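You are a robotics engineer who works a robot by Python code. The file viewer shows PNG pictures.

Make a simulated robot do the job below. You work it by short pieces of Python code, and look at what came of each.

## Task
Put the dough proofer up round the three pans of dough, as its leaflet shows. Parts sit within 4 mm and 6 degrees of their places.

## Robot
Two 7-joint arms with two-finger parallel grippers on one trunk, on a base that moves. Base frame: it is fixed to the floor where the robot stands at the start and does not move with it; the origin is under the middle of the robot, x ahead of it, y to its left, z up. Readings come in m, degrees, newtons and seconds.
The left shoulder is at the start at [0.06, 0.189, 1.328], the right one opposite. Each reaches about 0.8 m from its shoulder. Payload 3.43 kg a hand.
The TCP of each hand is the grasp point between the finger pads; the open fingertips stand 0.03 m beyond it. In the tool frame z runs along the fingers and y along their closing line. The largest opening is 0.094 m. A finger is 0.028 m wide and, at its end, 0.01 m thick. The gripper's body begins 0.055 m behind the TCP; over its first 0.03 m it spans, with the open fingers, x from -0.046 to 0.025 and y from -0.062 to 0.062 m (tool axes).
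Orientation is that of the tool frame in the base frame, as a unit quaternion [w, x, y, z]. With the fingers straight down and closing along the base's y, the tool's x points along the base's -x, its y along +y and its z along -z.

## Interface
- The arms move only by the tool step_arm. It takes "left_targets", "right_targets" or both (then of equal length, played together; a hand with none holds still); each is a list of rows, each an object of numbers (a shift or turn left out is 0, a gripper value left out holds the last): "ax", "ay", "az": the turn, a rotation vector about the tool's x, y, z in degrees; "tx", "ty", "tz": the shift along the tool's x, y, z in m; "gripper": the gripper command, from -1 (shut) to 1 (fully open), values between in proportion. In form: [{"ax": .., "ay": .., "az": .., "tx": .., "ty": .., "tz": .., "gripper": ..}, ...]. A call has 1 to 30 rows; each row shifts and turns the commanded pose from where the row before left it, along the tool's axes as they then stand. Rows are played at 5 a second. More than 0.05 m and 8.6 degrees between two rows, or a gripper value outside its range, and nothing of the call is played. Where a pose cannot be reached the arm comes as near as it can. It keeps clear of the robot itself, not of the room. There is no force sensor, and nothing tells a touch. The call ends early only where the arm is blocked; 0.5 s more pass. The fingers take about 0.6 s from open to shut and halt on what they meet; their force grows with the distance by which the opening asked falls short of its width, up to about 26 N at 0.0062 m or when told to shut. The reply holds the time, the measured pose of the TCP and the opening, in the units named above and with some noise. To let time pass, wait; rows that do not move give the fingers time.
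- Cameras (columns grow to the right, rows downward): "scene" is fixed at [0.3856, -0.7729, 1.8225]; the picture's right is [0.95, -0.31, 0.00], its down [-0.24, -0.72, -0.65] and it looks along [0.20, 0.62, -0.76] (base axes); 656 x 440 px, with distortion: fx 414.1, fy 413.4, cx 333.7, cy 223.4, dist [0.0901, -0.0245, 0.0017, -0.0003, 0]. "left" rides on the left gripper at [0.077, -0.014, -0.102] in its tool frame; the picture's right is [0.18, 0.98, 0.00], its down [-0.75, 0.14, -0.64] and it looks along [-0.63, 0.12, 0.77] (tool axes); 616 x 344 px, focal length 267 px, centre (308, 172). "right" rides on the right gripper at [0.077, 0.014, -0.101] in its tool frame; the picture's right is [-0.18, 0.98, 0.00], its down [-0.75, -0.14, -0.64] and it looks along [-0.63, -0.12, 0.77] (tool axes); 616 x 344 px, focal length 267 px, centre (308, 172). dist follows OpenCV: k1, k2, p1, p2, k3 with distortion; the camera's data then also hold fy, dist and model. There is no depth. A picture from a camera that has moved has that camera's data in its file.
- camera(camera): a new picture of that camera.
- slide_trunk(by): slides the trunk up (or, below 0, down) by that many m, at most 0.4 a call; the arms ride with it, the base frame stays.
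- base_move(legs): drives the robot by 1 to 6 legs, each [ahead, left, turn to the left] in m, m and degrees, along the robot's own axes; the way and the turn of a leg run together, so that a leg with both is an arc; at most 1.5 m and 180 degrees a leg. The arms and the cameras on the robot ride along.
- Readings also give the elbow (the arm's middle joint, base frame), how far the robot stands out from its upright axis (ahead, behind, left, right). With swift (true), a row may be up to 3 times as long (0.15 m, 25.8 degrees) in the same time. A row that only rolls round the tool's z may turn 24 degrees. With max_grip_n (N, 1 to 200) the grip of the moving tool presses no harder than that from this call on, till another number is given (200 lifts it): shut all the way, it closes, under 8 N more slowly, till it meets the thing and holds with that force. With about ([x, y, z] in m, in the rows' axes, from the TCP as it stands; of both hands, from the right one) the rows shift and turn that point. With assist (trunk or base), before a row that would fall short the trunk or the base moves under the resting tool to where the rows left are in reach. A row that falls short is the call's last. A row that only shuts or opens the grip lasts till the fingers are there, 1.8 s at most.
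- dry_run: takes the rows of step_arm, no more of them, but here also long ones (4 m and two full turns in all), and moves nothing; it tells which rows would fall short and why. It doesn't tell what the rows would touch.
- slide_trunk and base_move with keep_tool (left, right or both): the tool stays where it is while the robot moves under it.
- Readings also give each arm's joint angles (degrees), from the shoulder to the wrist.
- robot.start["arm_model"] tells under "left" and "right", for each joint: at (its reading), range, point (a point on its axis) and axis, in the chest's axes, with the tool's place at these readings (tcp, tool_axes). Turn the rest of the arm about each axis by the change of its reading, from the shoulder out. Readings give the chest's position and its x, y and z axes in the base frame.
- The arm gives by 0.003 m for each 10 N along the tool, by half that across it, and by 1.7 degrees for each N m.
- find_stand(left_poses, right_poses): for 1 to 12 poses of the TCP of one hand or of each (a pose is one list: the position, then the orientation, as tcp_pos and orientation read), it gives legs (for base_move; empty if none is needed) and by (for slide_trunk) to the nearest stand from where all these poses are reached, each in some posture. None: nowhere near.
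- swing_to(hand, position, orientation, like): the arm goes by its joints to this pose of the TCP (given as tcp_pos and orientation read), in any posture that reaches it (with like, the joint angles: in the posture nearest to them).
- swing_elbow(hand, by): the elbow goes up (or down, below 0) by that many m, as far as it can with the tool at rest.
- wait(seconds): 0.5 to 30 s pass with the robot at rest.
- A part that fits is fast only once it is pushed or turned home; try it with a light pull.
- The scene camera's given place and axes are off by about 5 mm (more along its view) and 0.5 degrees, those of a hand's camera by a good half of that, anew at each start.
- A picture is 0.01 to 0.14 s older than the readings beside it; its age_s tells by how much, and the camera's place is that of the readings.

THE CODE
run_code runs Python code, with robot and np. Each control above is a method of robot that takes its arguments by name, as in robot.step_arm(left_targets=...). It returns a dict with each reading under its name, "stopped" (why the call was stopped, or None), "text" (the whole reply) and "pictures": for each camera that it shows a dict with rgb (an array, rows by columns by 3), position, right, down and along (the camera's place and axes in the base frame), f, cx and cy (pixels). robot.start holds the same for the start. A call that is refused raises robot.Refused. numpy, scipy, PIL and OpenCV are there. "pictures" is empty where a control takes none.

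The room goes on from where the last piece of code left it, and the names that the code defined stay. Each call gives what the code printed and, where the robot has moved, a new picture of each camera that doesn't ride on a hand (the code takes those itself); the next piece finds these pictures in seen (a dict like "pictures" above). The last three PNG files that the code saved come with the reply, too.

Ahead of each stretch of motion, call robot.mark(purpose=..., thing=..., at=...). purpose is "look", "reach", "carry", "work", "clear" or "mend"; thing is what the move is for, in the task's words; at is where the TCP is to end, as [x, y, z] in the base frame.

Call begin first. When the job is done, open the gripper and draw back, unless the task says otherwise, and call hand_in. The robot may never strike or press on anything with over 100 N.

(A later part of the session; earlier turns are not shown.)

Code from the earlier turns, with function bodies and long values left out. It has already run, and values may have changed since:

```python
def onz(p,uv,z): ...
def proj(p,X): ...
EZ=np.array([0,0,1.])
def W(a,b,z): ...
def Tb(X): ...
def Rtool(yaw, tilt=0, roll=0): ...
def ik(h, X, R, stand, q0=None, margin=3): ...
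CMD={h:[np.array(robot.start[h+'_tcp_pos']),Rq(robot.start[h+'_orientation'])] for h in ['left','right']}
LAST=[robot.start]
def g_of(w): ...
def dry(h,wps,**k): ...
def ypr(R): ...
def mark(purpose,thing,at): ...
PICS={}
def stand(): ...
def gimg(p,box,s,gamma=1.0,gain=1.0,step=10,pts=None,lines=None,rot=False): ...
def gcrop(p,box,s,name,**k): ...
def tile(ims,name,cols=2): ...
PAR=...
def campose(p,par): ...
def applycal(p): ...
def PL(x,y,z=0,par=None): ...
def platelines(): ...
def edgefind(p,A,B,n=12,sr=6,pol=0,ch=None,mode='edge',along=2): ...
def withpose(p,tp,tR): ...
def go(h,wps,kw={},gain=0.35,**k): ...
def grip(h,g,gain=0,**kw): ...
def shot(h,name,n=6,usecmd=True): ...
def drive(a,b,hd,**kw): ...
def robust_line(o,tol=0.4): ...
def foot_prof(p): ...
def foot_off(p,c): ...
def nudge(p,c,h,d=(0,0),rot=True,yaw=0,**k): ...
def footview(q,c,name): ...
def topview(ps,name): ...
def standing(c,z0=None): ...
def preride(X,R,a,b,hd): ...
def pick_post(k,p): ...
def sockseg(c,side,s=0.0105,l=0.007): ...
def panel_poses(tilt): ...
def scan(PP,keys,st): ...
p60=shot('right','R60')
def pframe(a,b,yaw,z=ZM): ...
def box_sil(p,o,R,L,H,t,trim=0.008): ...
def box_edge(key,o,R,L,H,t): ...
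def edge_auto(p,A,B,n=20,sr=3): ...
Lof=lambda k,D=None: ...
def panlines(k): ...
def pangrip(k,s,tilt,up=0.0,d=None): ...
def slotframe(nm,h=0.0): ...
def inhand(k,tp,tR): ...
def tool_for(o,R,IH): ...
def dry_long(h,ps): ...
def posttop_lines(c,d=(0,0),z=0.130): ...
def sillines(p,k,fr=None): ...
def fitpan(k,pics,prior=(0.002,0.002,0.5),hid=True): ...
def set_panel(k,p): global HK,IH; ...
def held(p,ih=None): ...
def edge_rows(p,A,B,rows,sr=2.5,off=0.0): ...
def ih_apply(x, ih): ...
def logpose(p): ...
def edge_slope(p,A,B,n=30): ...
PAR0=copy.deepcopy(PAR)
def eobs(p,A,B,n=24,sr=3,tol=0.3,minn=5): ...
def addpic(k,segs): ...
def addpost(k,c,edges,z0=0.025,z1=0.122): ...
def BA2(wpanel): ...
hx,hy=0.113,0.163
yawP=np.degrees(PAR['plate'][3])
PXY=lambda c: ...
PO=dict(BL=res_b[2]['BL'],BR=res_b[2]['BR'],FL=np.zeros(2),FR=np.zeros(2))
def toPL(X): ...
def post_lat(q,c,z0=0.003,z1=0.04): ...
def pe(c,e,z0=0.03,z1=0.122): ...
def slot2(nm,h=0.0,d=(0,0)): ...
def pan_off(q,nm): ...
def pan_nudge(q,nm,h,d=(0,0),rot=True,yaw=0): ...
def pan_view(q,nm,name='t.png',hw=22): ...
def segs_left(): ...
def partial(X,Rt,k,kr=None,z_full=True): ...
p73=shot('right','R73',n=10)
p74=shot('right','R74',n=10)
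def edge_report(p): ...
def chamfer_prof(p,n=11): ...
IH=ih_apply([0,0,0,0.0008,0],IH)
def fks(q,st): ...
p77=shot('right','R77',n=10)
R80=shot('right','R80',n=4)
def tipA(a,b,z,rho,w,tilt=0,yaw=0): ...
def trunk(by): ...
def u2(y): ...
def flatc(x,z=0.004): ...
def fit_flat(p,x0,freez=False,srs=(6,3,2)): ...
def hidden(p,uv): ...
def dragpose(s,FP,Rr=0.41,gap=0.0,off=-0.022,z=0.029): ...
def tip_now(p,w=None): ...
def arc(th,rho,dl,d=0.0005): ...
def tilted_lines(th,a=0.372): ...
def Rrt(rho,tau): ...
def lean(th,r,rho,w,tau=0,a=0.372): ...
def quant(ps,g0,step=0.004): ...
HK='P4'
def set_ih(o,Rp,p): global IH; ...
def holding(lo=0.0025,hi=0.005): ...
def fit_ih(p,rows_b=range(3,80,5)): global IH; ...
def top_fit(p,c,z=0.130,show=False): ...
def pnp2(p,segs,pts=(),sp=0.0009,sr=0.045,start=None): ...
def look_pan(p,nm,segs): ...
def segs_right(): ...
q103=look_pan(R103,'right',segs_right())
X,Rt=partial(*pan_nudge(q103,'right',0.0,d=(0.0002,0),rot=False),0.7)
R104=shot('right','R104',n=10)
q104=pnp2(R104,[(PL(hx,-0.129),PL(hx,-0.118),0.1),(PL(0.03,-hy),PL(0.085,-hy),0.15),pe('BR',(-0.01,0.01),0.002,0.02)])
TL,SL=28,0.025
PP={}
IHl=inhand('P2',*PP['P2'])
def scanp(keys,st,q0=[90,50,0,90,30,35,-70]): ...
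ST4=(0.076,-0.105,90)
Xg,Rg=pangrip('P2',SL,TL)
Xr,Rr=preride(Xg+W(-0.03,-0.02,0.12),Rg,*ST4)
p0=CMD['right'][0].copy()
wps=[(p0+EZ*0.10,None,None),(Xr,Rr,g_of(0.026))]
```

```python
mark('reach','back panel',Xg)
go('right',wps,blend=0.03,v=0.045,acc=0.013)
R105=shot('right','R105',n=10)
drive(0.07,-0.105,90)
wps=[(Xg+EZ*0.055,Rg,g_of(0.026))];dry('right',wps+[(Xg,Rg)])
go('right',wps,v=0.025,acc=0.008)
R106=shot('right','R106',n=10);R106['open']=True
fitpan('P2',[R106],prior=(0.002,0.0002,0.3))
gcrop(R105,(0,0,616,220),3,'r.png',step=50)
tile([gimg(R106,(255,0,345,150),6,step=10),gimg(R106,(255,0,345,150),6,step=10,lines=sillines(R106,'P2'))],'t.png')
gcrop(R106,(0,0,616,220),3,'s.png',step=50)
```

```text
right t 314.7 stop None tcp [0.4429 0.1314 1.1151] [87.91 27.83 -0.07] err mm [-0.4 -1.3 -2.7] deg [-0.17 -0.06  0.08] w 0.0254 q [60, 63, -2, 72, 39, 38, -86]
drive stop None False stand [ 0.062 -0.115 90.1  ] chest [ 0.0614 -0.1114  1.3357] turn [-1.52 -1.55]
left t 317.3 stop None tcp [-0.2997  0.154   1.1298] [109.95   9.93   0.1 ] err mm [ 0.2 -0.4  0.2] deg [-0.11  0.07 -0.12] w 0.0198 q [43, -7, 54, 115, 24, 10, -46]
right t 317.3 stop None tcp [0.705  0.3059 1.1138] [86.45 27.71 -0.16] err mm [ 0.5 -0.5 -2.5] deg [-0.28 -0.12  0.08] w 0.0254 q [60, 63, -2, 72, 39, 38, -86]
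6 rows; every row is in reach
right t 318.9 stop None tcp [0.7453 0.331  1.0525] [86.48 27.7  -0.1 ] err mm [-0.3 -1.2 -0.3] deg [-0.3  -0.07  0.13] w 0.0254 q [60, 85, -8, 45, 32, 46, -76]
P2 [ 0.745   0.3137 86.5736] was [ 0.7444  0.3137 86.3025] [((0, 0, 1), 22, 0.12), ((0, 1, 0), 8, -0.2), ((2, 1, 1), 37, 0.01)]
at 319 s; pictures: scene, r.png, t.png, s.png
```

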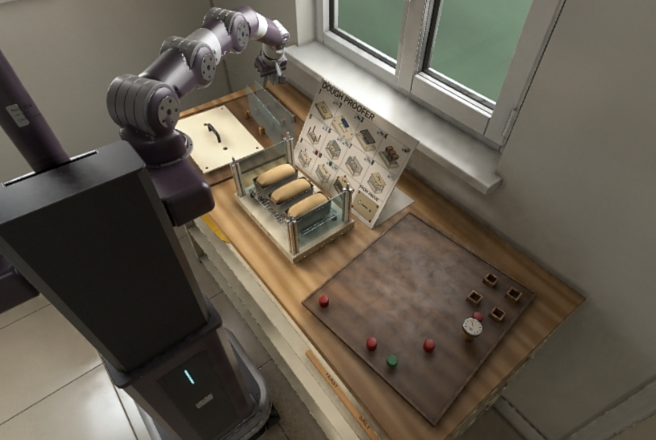

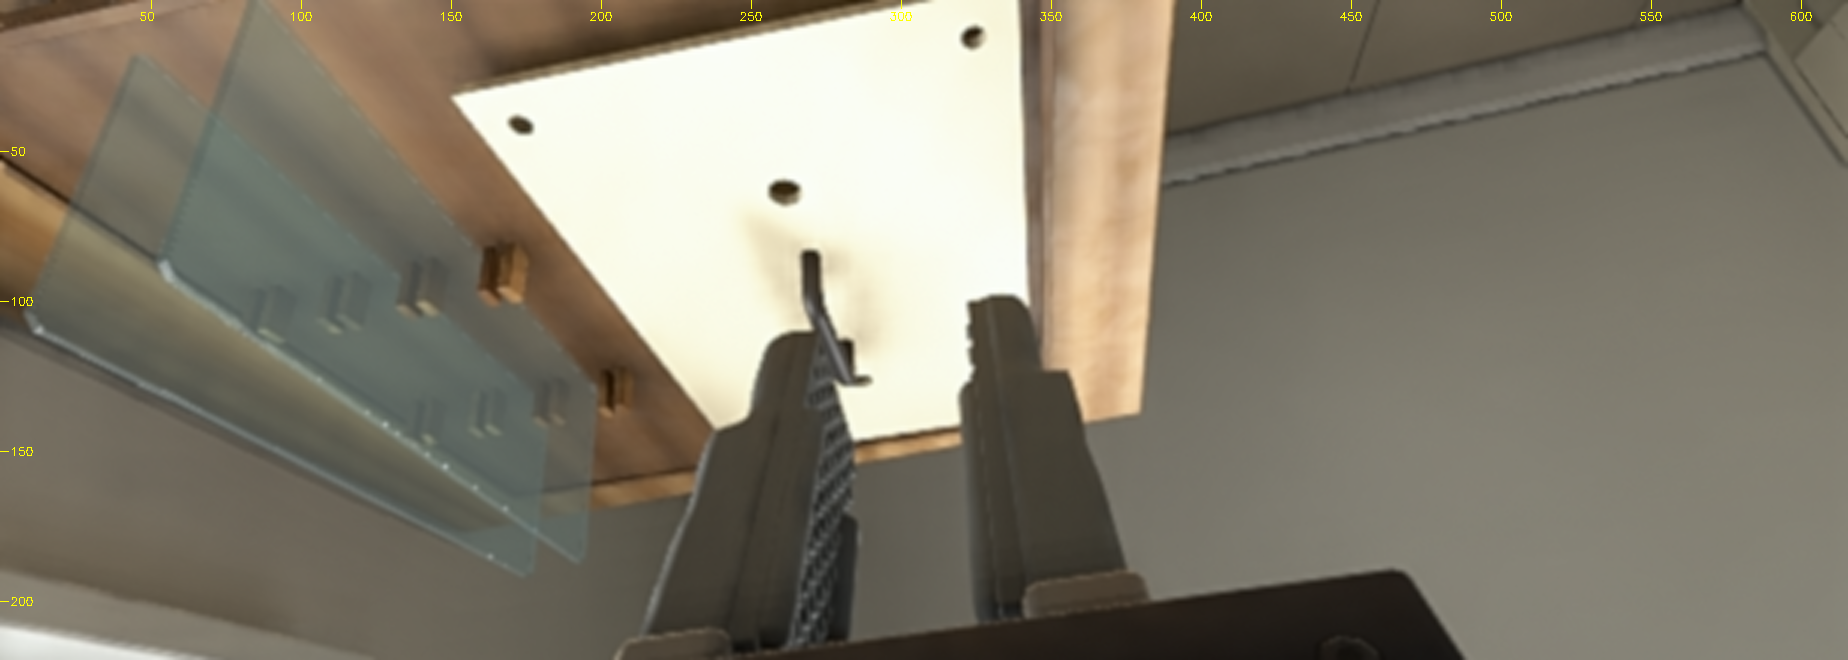

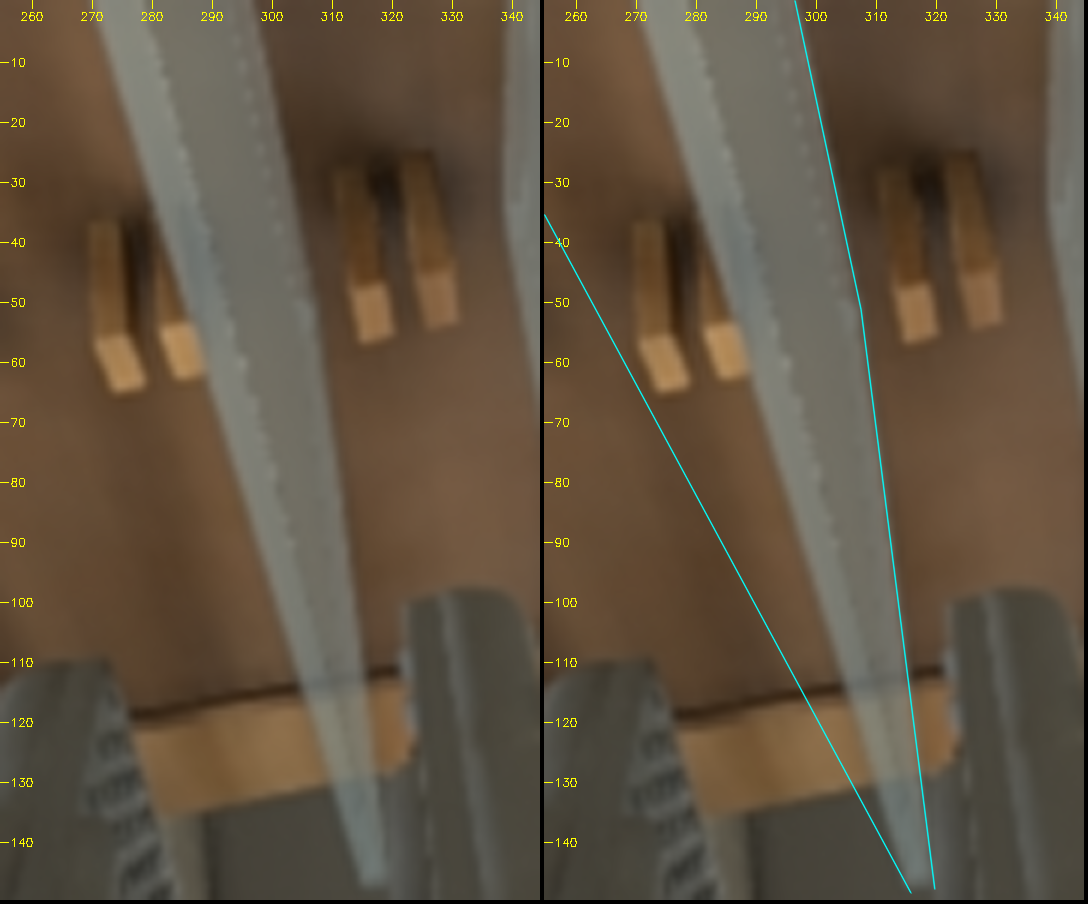

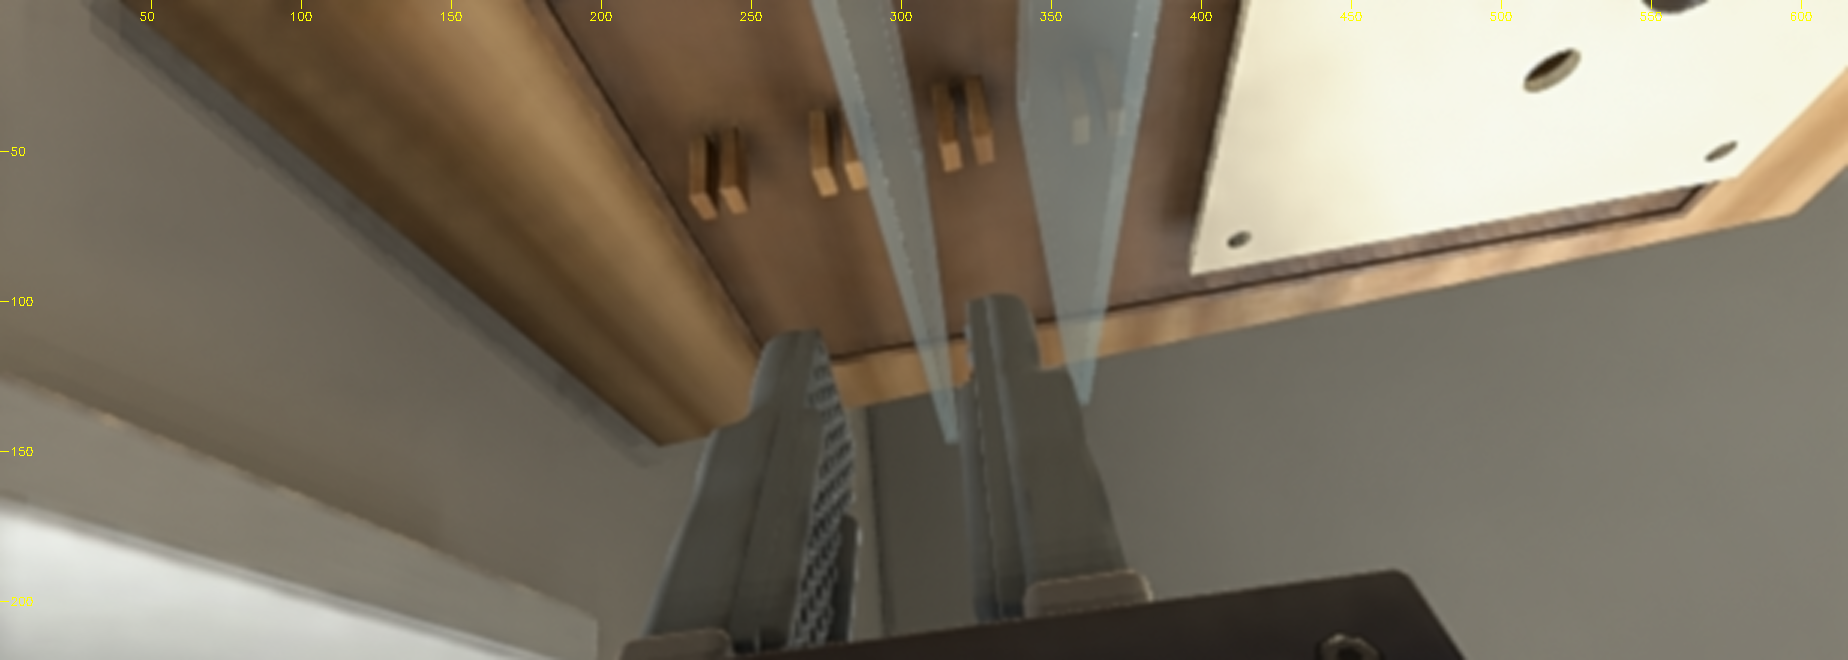

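```python
CMD['right'][0]=(R106['tp']+CMD['right'][0])/2
Xg,Rg=pangrip('P2',SL,TL)
go('right',[(Xg+EZ*0.03,Rg,g_of(0.026)),(Xg,Rg,g_of(0.018))],v=0.018,acc=0.01,blend=0.012)
grip('right',-1);holding()
R107=shot('right','R107',n=10);set_panel('P2',R107)
mark('carry','back panel',tool_for(*slot2('back',0.0),IH)[0])
go('right',[(CMD['right'][0]+EZ*0.035,None)],v=0.01,acc=0.004,gain=0.2);holding()
R108=shot('right','R108',n=14)
for p in(R107,R108): edge_report(p);chamfer_prof(p)
gcrop(R108,(235,0,335,140),7,'t.png',step=10,gamma=0.8,gain=1.2)
```

```text
right t 320.2 stop None tcp [0.7466 0.3314 0.9986] [86.42 27.7   0.16] err mm [ 0.5 -0.7  0.8] deg [-0.3   0.16 -0.08] w 0.0183 q [60, 98, -10, 30, 31, 49, -74]
right t 320.8 stop None tcp [0.7464 0.3309 0.9984] [86.38 27.73  0.22] err mm [ 0.2 -1.   0.4] deg [-0.25  0.21 -0.07] w 0.0037 q [60, 98, -10, 31, 31, 49, -74]
(array([0.0819, 0.    , 0.117 ]), array([[-0.8841,  0.    , -0.4674],
       [ 0.    ,  1.    ,  0.    ],
       [ 0.4674,  0.    , -0.8841]]))
right t 322.2 stop None tcp [0.7469 0.3328 1.0334] [86.39 27.69  0.16] err mm [0.6 1.  0.4] deg [-0.3   0.16 -0.1 ] w 0.0037 q [60, 89, -8, 40, 32, 47, -76]
(0, 0, 1) -1.0(32) -0.9(33) -0.9(34) -0.9(34) -0.8(35) -0.8(34) -0.8(35) -0.8(37) -0.8(40) -0.7(42) -0.7(39) -0.5(28) 1.0(23)
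(0, 1, 1) -1.5(10) -1.5(11) -1.5(11) -1.5(10) -1.4(13) -1.0(22) -0.8(30) -0.7(30) -0.6(29) -0.9(18) -1.0(9) -0.5(15) -1.0(15)
(0, 0, 0) 0.4(4) 0.5(2) 0.5(5) 0.3(2) 0.4(3) 0.6(2) 0.6(4) 1.7(2) 0.5(2) 0.4(2) 1.1(1) 0.4(2) 0.4(1)
(0, 1, 0) 1.3(28) 1.2(32) 1.2(30) 1.3(32) 1.2(35) 1.2(33) 1.2(34) 1.2(36) 1.2(36) 1.2(39) 1.2(45) 1.2(44) 1.2(39)
(2, 1, 1) 0.8(38) 0.9(36) 1.1(33) 1.0(29) 1.2(27) 1.0(29)
model marks [85.63 90.95] [(77, 107.1), (78, 106.5), (79, 104.2), (80, 105.2), (81, 106.0), (82, 105.8), (83, 103.8), (84, 104.9), (85, 106.0), (86, 107.6), (87, 109.9), (88, 111.3), (89, 111.6), (90, 111.0), (91, 109.1), (92, 107.0), (93, 106.0), (94, 106.2), (95, 106.3), (96, 106.1), (97, 105.5), (98, 105.6)]
(0, 0, 1) -0.9(33) -0.9(32) -0.9(33) -0.9(34) -0.8(36) -0.8(39) -0.8(39) -0.8(40) -0.7(38) -0.6(36) -0.6(35) -0.5(37) -0.6(38)
(0, 1, 1) -1.6(10) -1.5(11) -1.5(12) -1.5(12) -1.5(13) -1.4(15) -0.9(22) -0.7(31) -0.6(35) -0.8(34) -0.5(26) -0.7(15) -1.2(10)
(0, 0, 0) 0.9(12) 1.0(11) 0.9(12) 0.8(11) 1.0(12) 1.0(10) 0.9(11) 0.8(11) 0.8(11) 0.9(11) 1.0(10) 0.8(10) 0.9(10)
(0, 1, 0) 0.9(35) 0.9(35) 0.9(35) 0.8(33) 0.9(38) 0.9(43) 0.9(41) 1.0(39) 0.9(38) 0.8(37) 0.9(36) 0.9(37) 0.8(35)
(2, 1, 1) 0.5(33) 0.7(34) 0.9(30) 0.9(30) 1.0(27) 1.0(30)
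model marks [85.63 90.95] [(77, 120.9), (78, 120.8), (79, 120.1), (80, 119.9), (81, 120.5), (82, 120.8), (83, 120.3), (84, 119.9), (85, 120.5), (86, 120.5), (87, 118.0), (88, 116.6), (89, 117.0), (90, 117.2), (91, 116.3), (92, 113.6), (93, 111.2), (94, 110.8), (95, 110.9), (96, 111.2), (97, 110.9), (98, 111.3)]
at 322 s; pictures: scene, t.png
```

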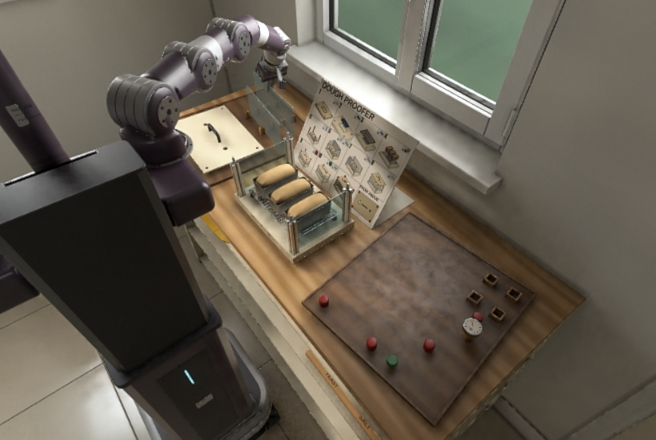

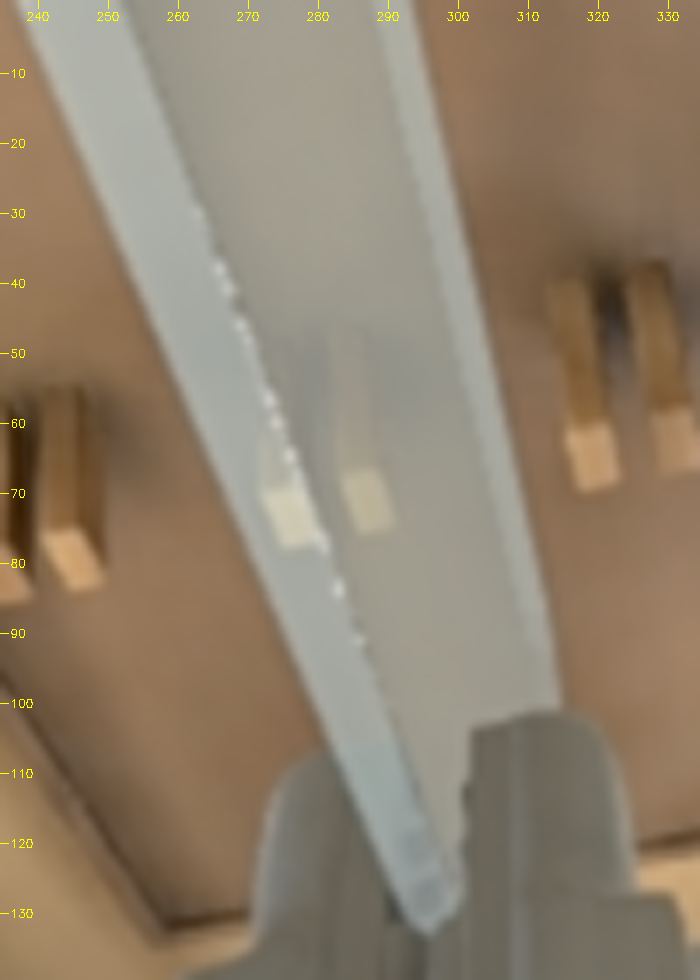

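```python
def withcal(p,c):
    q=dict(p);q['tp'],q['tR']=logpose(p);par=dict(PAR);par['right']=c;o,R=campose(q,par);q['position']=o;q['right'],q['down'],q['along']=R;return q
def imline(p,uv0,uv1,n=40,sr=3,tol=0.25):
    A,B=onz(p,uv0,0.885),onz(p,uv1,0.885);o=robust_line([x for x in edgefind(p,A,B,n=n,sr=sr,along=1.5) if x[1]>3],tol=tol);return [x[0] for x in o]
def ldir(q,uvs,z):
    P=np.array([Tb(onz(q,uv,z))[:2] for uv in uvs]);c=P.mean(0);d=np.linalg.svd(P-c)[2][0];return (np.degrees(np.arctan2(d[1],d[0]))+45)%90-45
sets={'R105':(R105,0.886,dict(longL=((339.3,3),(342.3,92)),longR=((153,35.5),(236,140)),near=((160,29.7),(300,2)))),
      'R106':(R106,0.886,dict(longA=((413.3,3),(397.3,88)),far=((400,90.5),(575,60)))),
      'R80':(R80,0.886,dict(longB=((100,52),(310,18)),right=((93,49),(55,3)))),
      'R74':(p74,0.8825,dict(left=((315.5,2),(328.3,94)),seam=((304.3,2),(317,72)))),
      'R73':(p73,0.8825,dict(left=((315.3,2),(326,77)))),
      'R104':(R104,0.8825,dict(right=((265.7,2),(296,100))))}
for k,(p,z,ls) in sets.items():
    uv={n:imline(p,*e) for n,e in ls.items()}
    for nm,c in(('old',PAR0['right']),('new',PAR['right'])):
        q=withcal(p,c);print(k,nm,{n:(round(ldir(q,u,z),3),len(u)) for n,u in uv.items() if len(u)>4})
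print(yawP)
```

```text
R105 old {'longL': (np.float64(-3.718), 40), 'longR': (np.float64(-3.791), 40), 'near': (np.float64(-3.711), 37)}
R105 new {'longL': (np.float64(-3.564), 40), 'longR': (np.float64(-3.595), 40), 'near': (np.float64(-3.668), 37)}
R106 old {'longA': (np.float64(-4.195), 22), 'far': (np.float64(-3.552), 40)}
R106 new {'longA': (np.float64(-4.056), 22), 'far': (np.float64(-3.623), 40)}
R80 old {'longB': (np.float64(-3.655), 40), 'right': (np.float64(-3.727), 40)}
R80 new {'longB': (np.float64(-3.629), 40), 'right': (np.float64(-3.559), 40)}
R74 old {'left': (np.float64(0.187), 39), 'seam': (np.float64(0.337), 32)}
R74 new {'left': (np.float64(0.305), 39), 'seam': (np.float64(0.456), 32)}
R73 old {'left': (np.float64(0.164), 40)}
R73 new {'left': (np.float64(0.282), 40)}
R104 old {'right': (np.float64(0.506), 36)}
R104 new {'right': (np.float64(0.656), 36)}
0.19369011023943156
at 322 s; pictures: none, as the robot has not moved
```

```python
import inspect
PARN={k:np.array(v).copy() for k,v in PAR.items()}
PAR['right']=0.75*PAR0['right']+0.25*PARN['right']
for n in PICS:
    if PICS[n]['cam']=='right' and 'tp' in PICS[n]: applycal(PICS[n])
p=PICS['R108'];print(IH)
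edge_report(p);chamfer_prof(p)
gcrop(p,(0,0,616,344),2.5,'a.png')
print(Tb(CMD['right'][0]),ypr(CMD['right'][1]))
```

```text
(array([0.0819, 0.    , 0.117 ]), array([[-0.8841,  0.    , -0.4674],
       [ 0.    ,  1.    ,  0.    ],
       [ 0.4674,  0.    , -0.8841]]))
(0, 0, 1) -0.6(33) -0.6(33) -0.6(34) -0.6(34) -0.6(37) -0.6(39) -0.6(39) -0.6(40) -0.6(38) -0.5(36) -0.5(35) -0.5(37) -0.5(38)
(0, 1, 1) -1.5(13) -1.4(15) -1.4(14) -1.4(14) -1.4(15) -1.4(16) -0.8(22) -0.6(30) -0.6(35) -0.8(34) -0.5(26) -0.7(15) -1.2(10)
(0, 0, 0) 0.3(12) 0.3(11) 0.2(12) 0.1(11) 0.4(12) 0.4(11) 0.3(11) 0.1(11) 0.2(11) 0.3(11) 0.4(10) 0.2(10) 0.3(10)
(0, 1, 0) 0.2(35) 0.3(35) 0.2(35) 0.2(33) 0.3(39) 0.3(43) 0.3(41) 0.3(40) 0.3(39) 0.2(37) 0.3(36) 0.2(38) 0.2(35)
(2, 1, 1) -0.2(33) 0.0(34) 0.3(30) 0.3(30) 0.4(27) 0.4(30)
model marks [85.62 90.95] [(77, 122.0), (78, 121.7), (79, 121.3), (80, 121.3), (81, 121.5), (82, 121.7), (83, 121.5), (84, 121.3), (85, 121.6), (86, 121.5), (87, 119.2), (88, 117.8), (89, 117.8), (90, 118.0), (91, 117.3), (92, 114.7), (93, 112.1), (94, 111.5), (95, 111.2), (96, 111.3), (97, 111.4), (98, 111.9)]
[0.7465 0.3322 1.0331] [86.55 27.99  0.  ]
at 322 s; pictures: a.png
```

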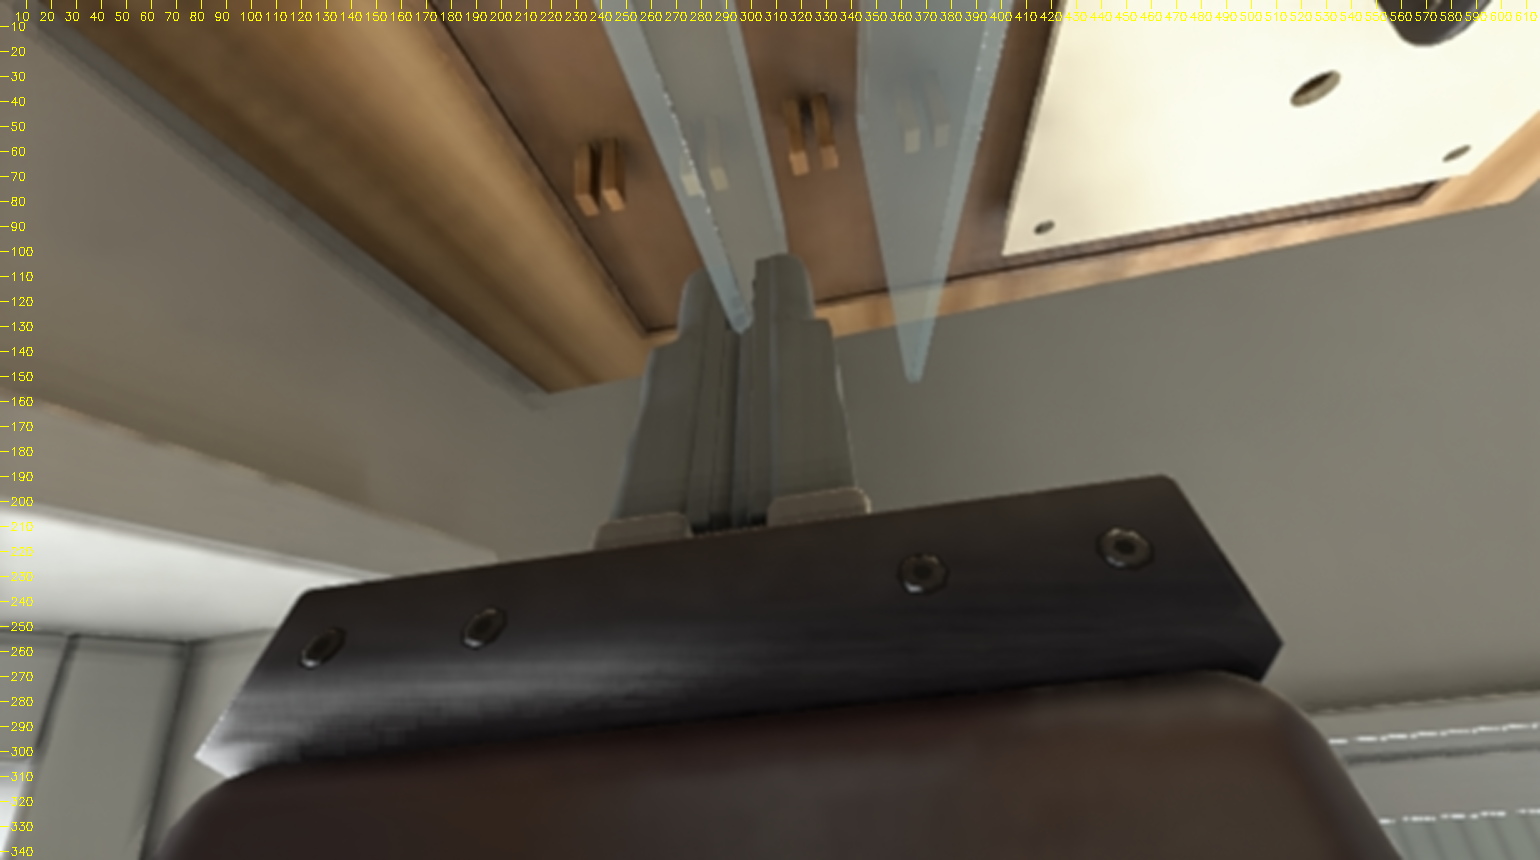

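```python
IH=ih_apply([0,0,0,0.0010,0],IH);chamfer_prof(PICS['R108'])
X0,R0_=CMD['right'];XH,RH=tool_for(*slot2('back',0.163),IH);print(Tb(XH),ypr(RH))
Xup=X0.copy();Xup[2]=XH[2]+0.003
st=tuple(stand())+(LAST[0]['chest position'][2],)
for X,R in[(Xup,R0_),(XH,RH),tool_for(*slot2('back',0.13),IH),tool_for(*slot2('back',0.0),IH)]:
    print(ik('right',X,R,st,LAST[0]['right_joint angles']))
wps=[(Xup,R0_,None,0.03),(XH,RH,None,0.035)]
dry('right',wps,blend=0.03,acc=0.008)
```

```text
model marks [86.23 91.54] [(77, 122.0), (78, 121.7), (79, 121.3), (80, 121.3), (81, 121.5), (82, 121.7), (83, 121.5), (84, 121.3), (85, 121.6), (86, 121.4), (87, 119.2), (88, 117.8), (89, 117.9), (90, 118.0), (91, 117.2), (92, 114.7), (93, 112.1), (94, 111.5), (95, 111.2), (96, 111.3), (97, 111.4), (98, 111.9)]
[ 0.6358 -0.0731  1.1871] [90.15 27.86  0.  ]
(array([ 59.,  70., -12.,  56.,  29.,  52., -71.]), 8.0)
(array([ 106.,   34.,    6.,  105.,   36.,   50., -133.]), 0.0)
(array([ 106.,   37.,    9.,  103.,   38.,   46., -137.]), 0.0)
(array([ 106.,   49.,   26.,   86.,   47.,   37., -149.]), 0.0)
21 rows; every row is in reach
at 322 s; pictures: scene
```

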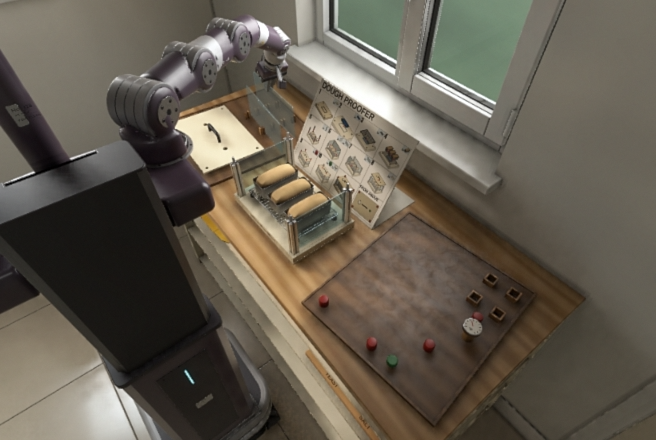

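```python
mark('carry','back panel',tool_for(*slot2('back',0.0),IH)[0])
go('right',wps,blend=0.03,acc=0.008);holding()
p=shot('right','R109');gcrop(p,(0,0,616,344),2.5,'a.png');chamfer_prof(p);edge_report(p)
```

```text
right t 327.6 stop None tcp [ 0.6359 -0.0745  1.1869] [90.3  27.58 -0.15] err mm [ 0.1 -1.5 -0.2] deg [-0.28 -0.14  0.08] w 0.0037 q [107, 31, 11, 101, 35, 51, -133]
model marks [86.23 91.54] [(77, 136.5), (78, 135.8), (79, 136.0), (80, 135.9), (81, 135.8), (82, 137.2), (83, 153.1), (84, 177.7), (85, 157.0), (86, 134.3), (87, 123.7), (88, 121.0), (89, 121.2), (90, 121.6), (91, 119.4), (92, 112.7), (93, 108.6), (94, 106.8), (95, 105.8), (96, 105.7), (97, 105.9), (98, 106.6)]
(0, 0, 1) -0.0(13) 1.3(18) 0.0(11) 1.1(25) -0.5(25) 1.6(10) -0.4(9) -0.4(6) -0.6(26) -0.4(21) -0.4(25) -0.4(28) -0.5(35)
(0, 1, 1) -0.7(29) -0.4(19) -1.3(27) -1.1(15) -0.1(11) -0.8(18) -1.2(49) -1.3(12) -0.5(16) -0.4(16) -0.4(16) -0.2(20) -0.8(15)
(0, 0, 0) 0.4(28) 0.1(42) 0.2(13) 0.4(15) 0.4(18) 0.3(18) -0.4(23) -1.0(34) -1.3(16) 0.2(11) -0.0(10) 0.1(20) 1.0(5)
(0, 1, 0) -0.2(35) -0.1(24) -0.4(26) -0.2(23) -0.1(20) 1.5(47) 1.2(66) 1.0(63) 0.3(52) -0.4(49) -0.6(36) -0.6(15) 0.0(14)
(2, 1, 1) 1.5(32) 1.2(43) 0.5(19) 0.6(14) 0.8(12) 0.9(13)
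at 328 s; pictures: scene, a.png
```

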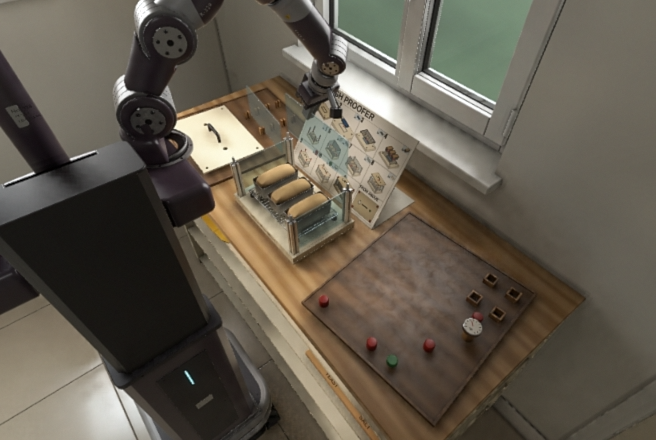

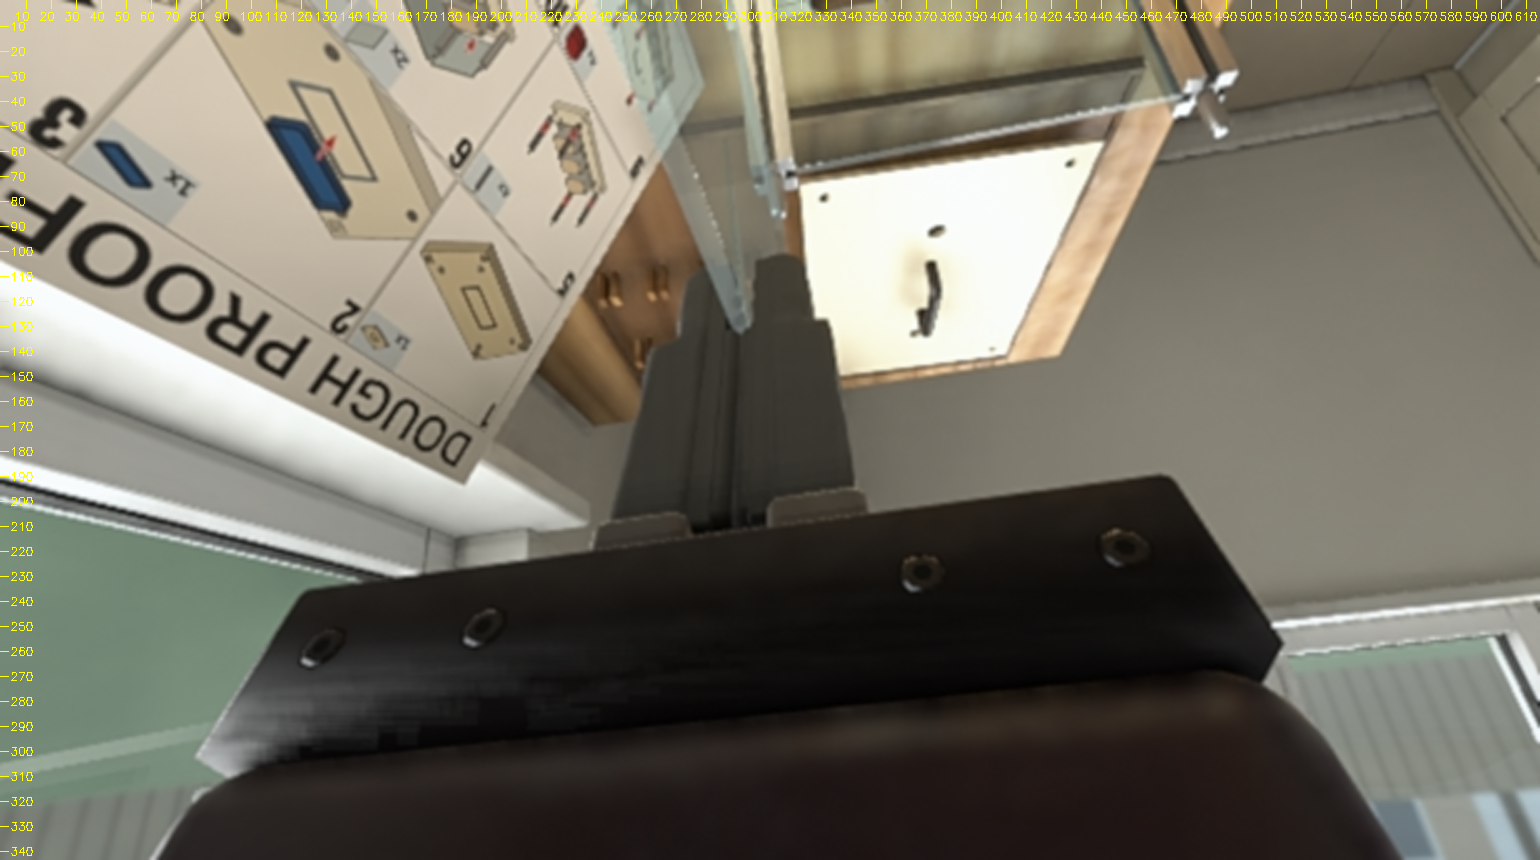

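```python
p=PICS['R109'];q=withpose(p,*logpose(p))
ls=platelines()+posttop_lines('BL',PO['BL'])+posttop_lines('FL',PO['FL'])+standing('BL')+standing('FL')
tile([gimg(q,(270,0,350,100),10),gimg(q,(270,0,350,100),10,lines=ls)],'a.png')
tile([gimg(q,(430,0,510,70),10),gimg(q,(430,0,510,70),10,lines=ls)],'b.png')
for c in('BL','FL'): print(top_fit(q,c))
pan_off(q,'back')
```

```text
(array([0.575 , 0.2762, 1.0124]), array([313.2055,  73.309 ]), (80.14822387695312, np.float64(3.5), np.float64(2.0)))
(array([0.3977, 0.2088, 1.0124]), array([480.8886,  37.3931]), (29.376113891601562, np.float64(0.875), np.float64(-1.125)))
near [ -2.17  -0.6  163.58] far [ -2.18  -0.24 162.21] turn [-0.14  0.28  0.08]
at 328 s; pictures: a.png, b.png
```

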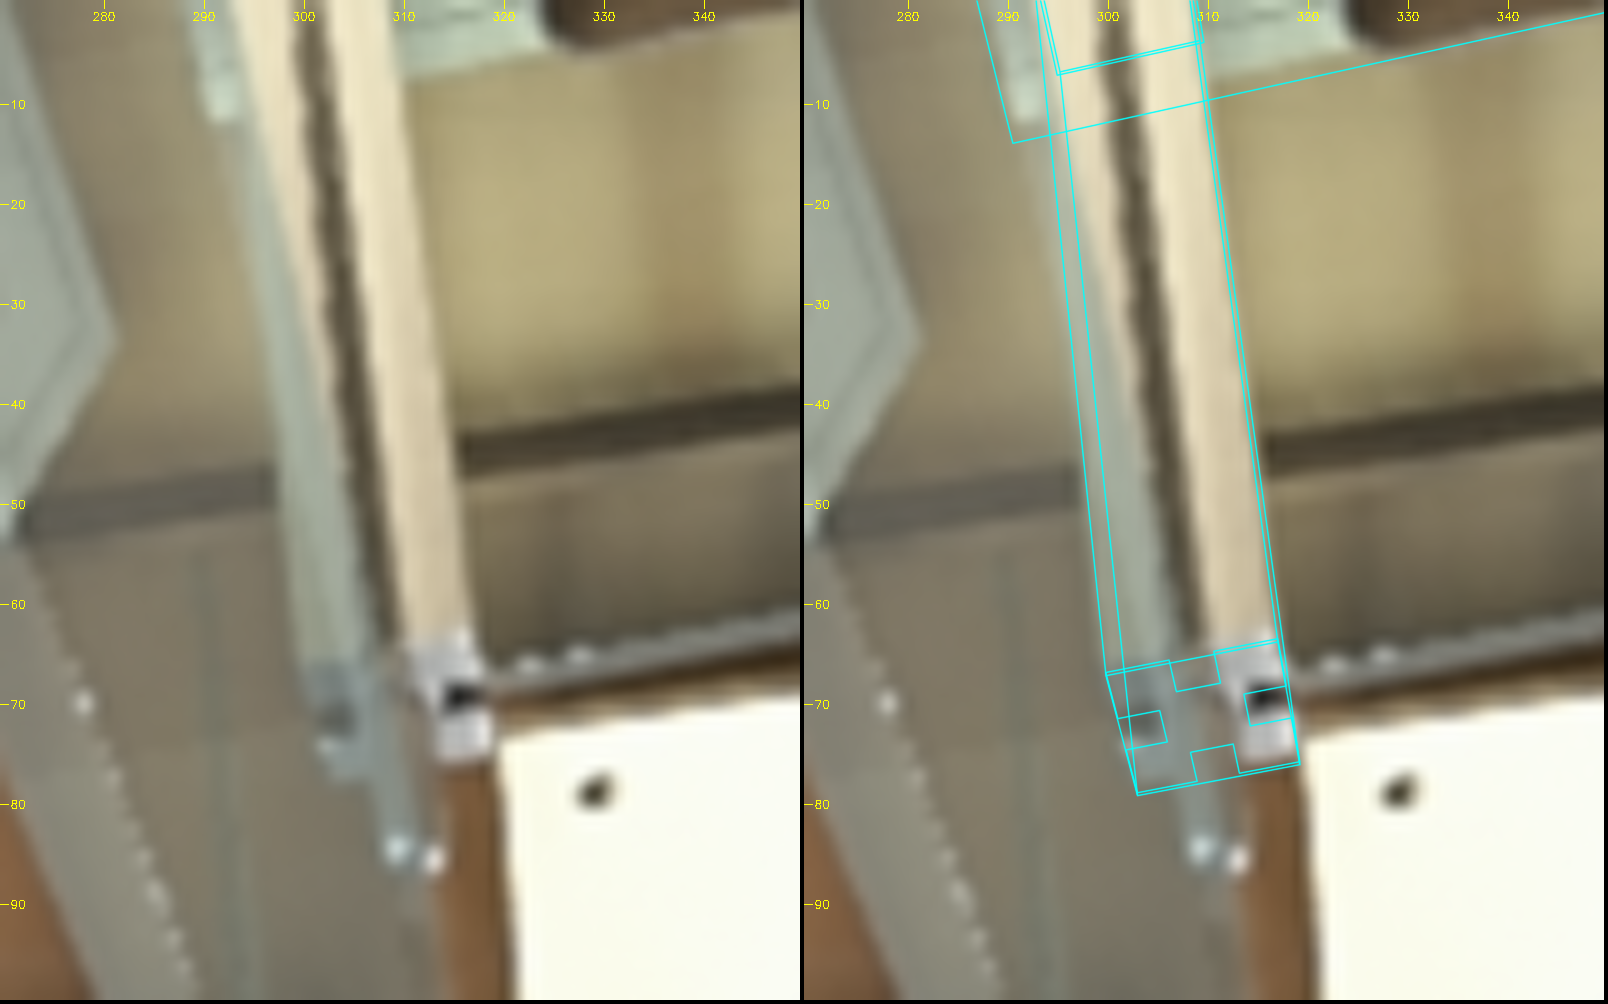

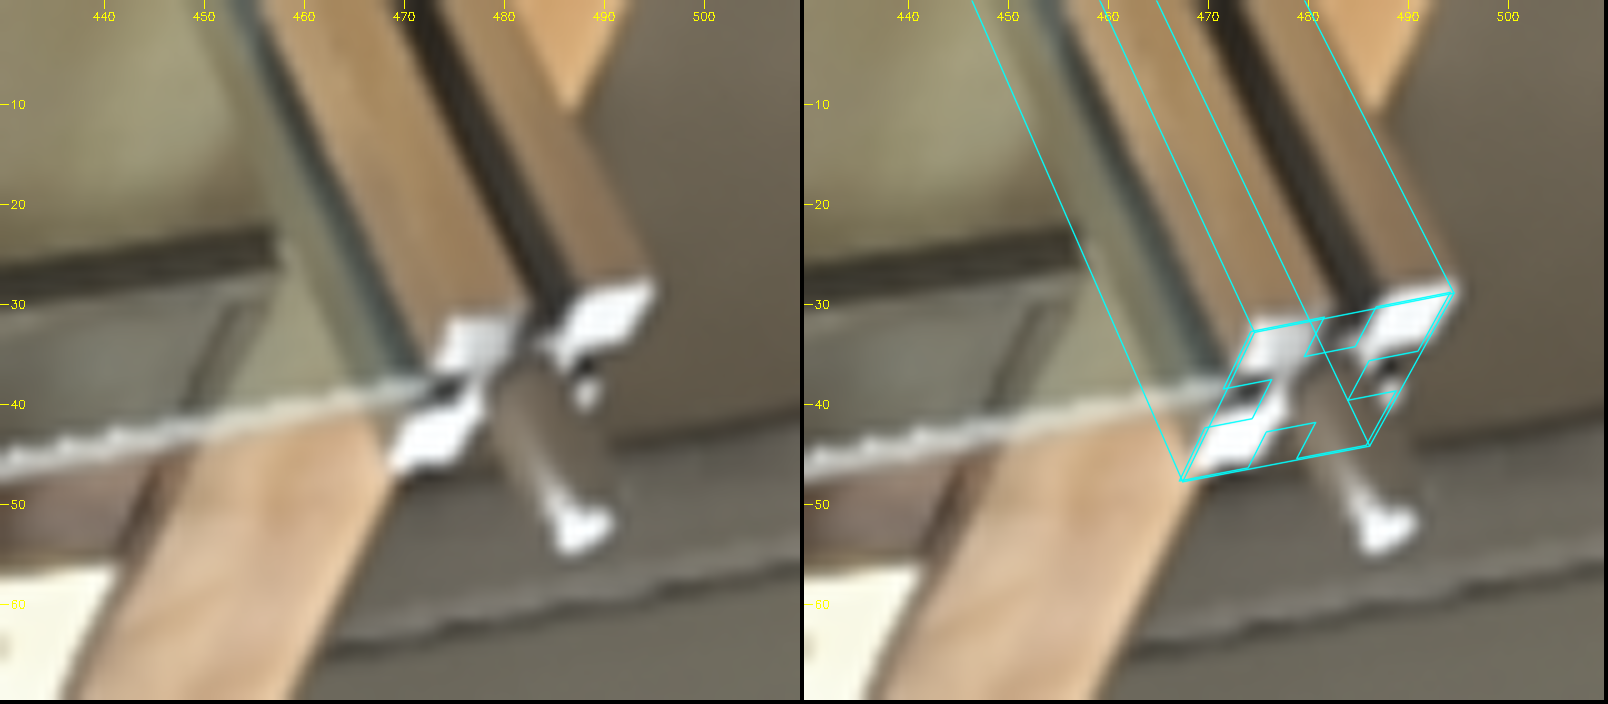

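```python
def pe2(c,e,z0,z1,sg=0.15): xy=PXY(c)+PO[c]+np.array(e);return (PL(*xy,z0),PL(*xy,z1),sg)
def topedge(c,x0,x1,y,sg=0.2): return (PL(*(PXY(c)+PO[c]+[x0,y]),0.130),PL(*(PXY(c)+PO[c]+[x1,y]),0.130),sg)
segsB=[pe2('BL',(-0.01,-0.01),0.03,0.10),pe2('BL',(-0.0026,-0.01),0.03,0.115),pe2('BL',(0.0026,-0.01),0.02,0.09),
 pe2('FL',(-0.01,-0.01),0.095,0.125),pe2('FL',(-0.0026,-0.01),0.09,0.125),pe2('FL',(0.0026,-0.01),0.09,0.125),
 (PL(0.078,0.163,0),PL(0.06,0.163,0),0.4)]
for A,B,sg in segsB:
    o=edgefind(q,A,B,n=12,sr=3,along=1.5);print(proj(q,[A,B]).round(0).tolist(),' '.join(f'{x[2]:.1f}({x[1]:.0f})' for x in o))
XF,uvF,b=top_fit(q,'FL');XB=PL(*(PXY('BL')+PO['BL']),0.13);uvB=proj(q,XB)[0]+[-0.2,-0.9]
qq=pnp2(p,segsB[:6],[(XF,uvF,np.array([0.25,0.3])),(XB,uvB,np.array([0.4,0.3]))]);pan_off(qq,'back');pan_view(qq,'back')
```

```text
[[309.0, 4.0], [314.0, 44.0]] -0.2(22) 0.1(25) 0.0(31) 0.1(29) 0.0(28) 0.1(24) -0.1(24) 0.0(20) 0.0(21) 0.2(25) 0.1(33) 0.3(49)
[[303.0, 5.0], [309.0, 55.0]] -0.6(45) -0.5(51) -0.5(48) -0.6(55) -0.5(49) -0.6(56) -0.5(50) -0.7(54) -0.6(51) -0.6(50) -0.5(48) -0.6(45)
[[299.0, 1.0], [303.0, 40.0]] -0.1(44) 0.0(45) 0.2(45) 0.0(45) 0.2(46) 0.0(45) 0.1(43) 0.2(44) 0.0(41) 0.4(42) 0.1(39)
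[[483.0, 6.0], [492.0, 25.0]] 1.4(20) 1.3(22) 1.1(19) 2.6(7) 1.5(11) 1.5(11) 1.5(9) 1.5(8) 1.5(8) 1.5(7) 1.6(8) 1.7(10)
[[474.0, 5.0], [485.0, 27.0]] 1.4(36) 1.4(35) 1.5(33) 1.5(31) 1.5(30) 1.6(29) 1.5(28) 1.5(26) 1.5(25) 1.5(24) 1.6(24) 1.5(23)
[[469.0, 6.0], [480.0, 28.0]] 1.8(40) 1.7(38) 1.7(38) 1.7(37) 1.6(37) 1.6(36) 1.6(35) 1.6(35) 1.6(35) 1.6(35) 1.7(35) 1.7(35)
[[315.0, 8.0], [327.0, 5.0]] 1.2(16) 1.2(16) 1.3(15) 1.4(16) 1.4(17) 1.3(18) 1.3(20) 1.2(18) 0.9(8) 2.2(16) 1.7(22) 0.5(25)
dev [ 0.1  1.7 -0.3] [ 0.01  0.   -0.01] res [(24, 0.04, 0.1), (24, 0.53, 0.07), (23, -0.11, 0.13), (22, 0.04, 0.13), (24, -0.09, 0.04), (24, -0.26, 0.09)] [array([ 0.1, -0.1]), array([ 0.1, -0. ])]
near [ -0.44  -0.69 163.24] far [ -0.44  -0.4  161.93] turn [-0.13  0.27  0.06]
at 328 s; pictures: t.png
```

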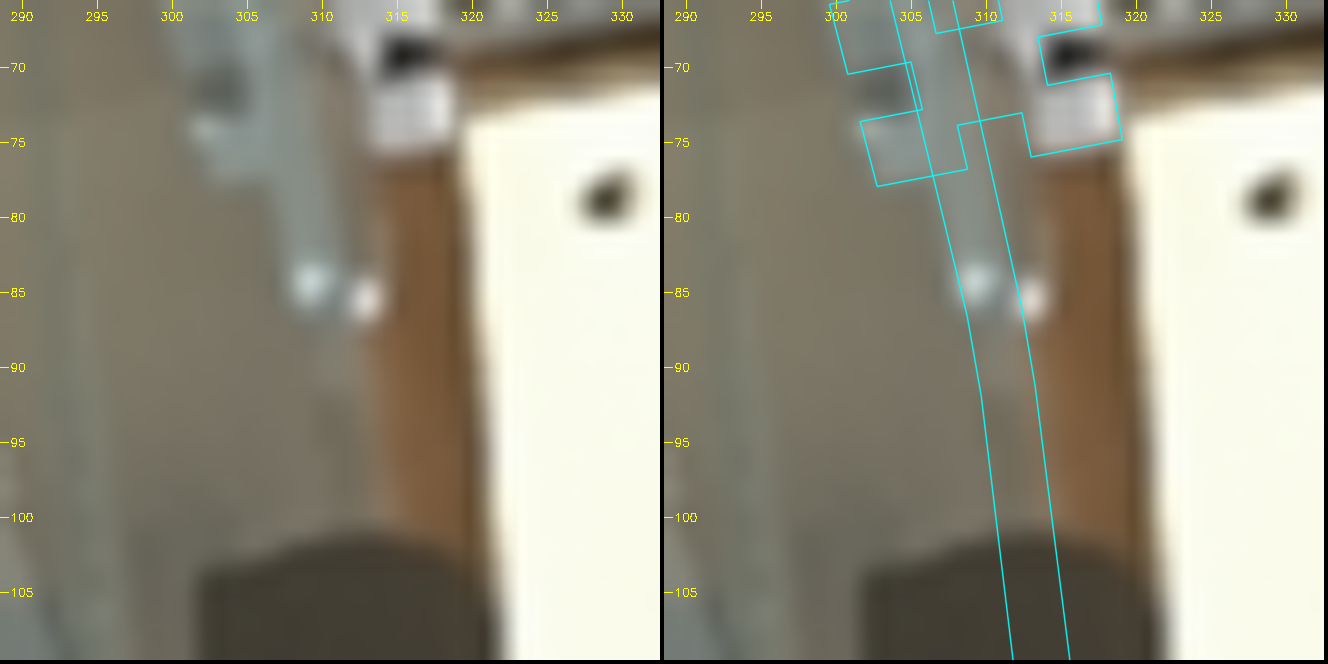

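```python
X,R=partial(*pan_nudge(qq,'back',0.156),0.9,kr=0.8)
go('right',[(X,R,None,0.006),(X-EZ*0.0225,R,None,0.008)],blend=0.003,acc=0.004,gain=0);holding()
p=shot('right','R110');q=withpose(p,*logpose(p));chamfer_prof(p)
ls=platelines()+posttop_lines('BL',PO['BL'])+posttop_lines('FL',PO['FL'])+standing('BL')+standing('FL')
tile([gimg(q,(280,0,340,110),9),gimg(q,(280,0,340,110),9,lines=ls)],'a.png')
tile([gimg(q,(450,0,530,80),9),gimg(q,(450,0,530,80),9,lines=ls)],'b.png')
pan_off(q,'back')
```

```text
right t 329.1 stop None tcp [ 0.6355 -0.0733  1.1596] [90.27 27.74 -0.05] err mm [-0.2  0.8  1.7] deg [-0.34 -0.15  0.12] w 0.0037 q [107, 35, 11, 102, 37, 47, -136]
model marks [86.23 91.54] [(77, 122.6), (78, 122.9), (79, 122.7), (80, 122.2), (81, 121.7), (82, 123.9), (83, 128.3), (84, 129.9), (85, 131.9), (86, 132.3), (87, 123.6), (88, 120.1), (89, 122.2), (90, 125.7), (91, 126.4), (92, 120.8), (93, 117.0), (94, 115.8), (95, 116.1), (96, 116.4), (97, 116.7), (98, 116.7)]
near [ -0.56  -0.03 135.87] far [ -0.56   0.39 135.28] turn [-0.05  0.12  0.09]
at 329 s; pictures: scene, a.png, b.png
```

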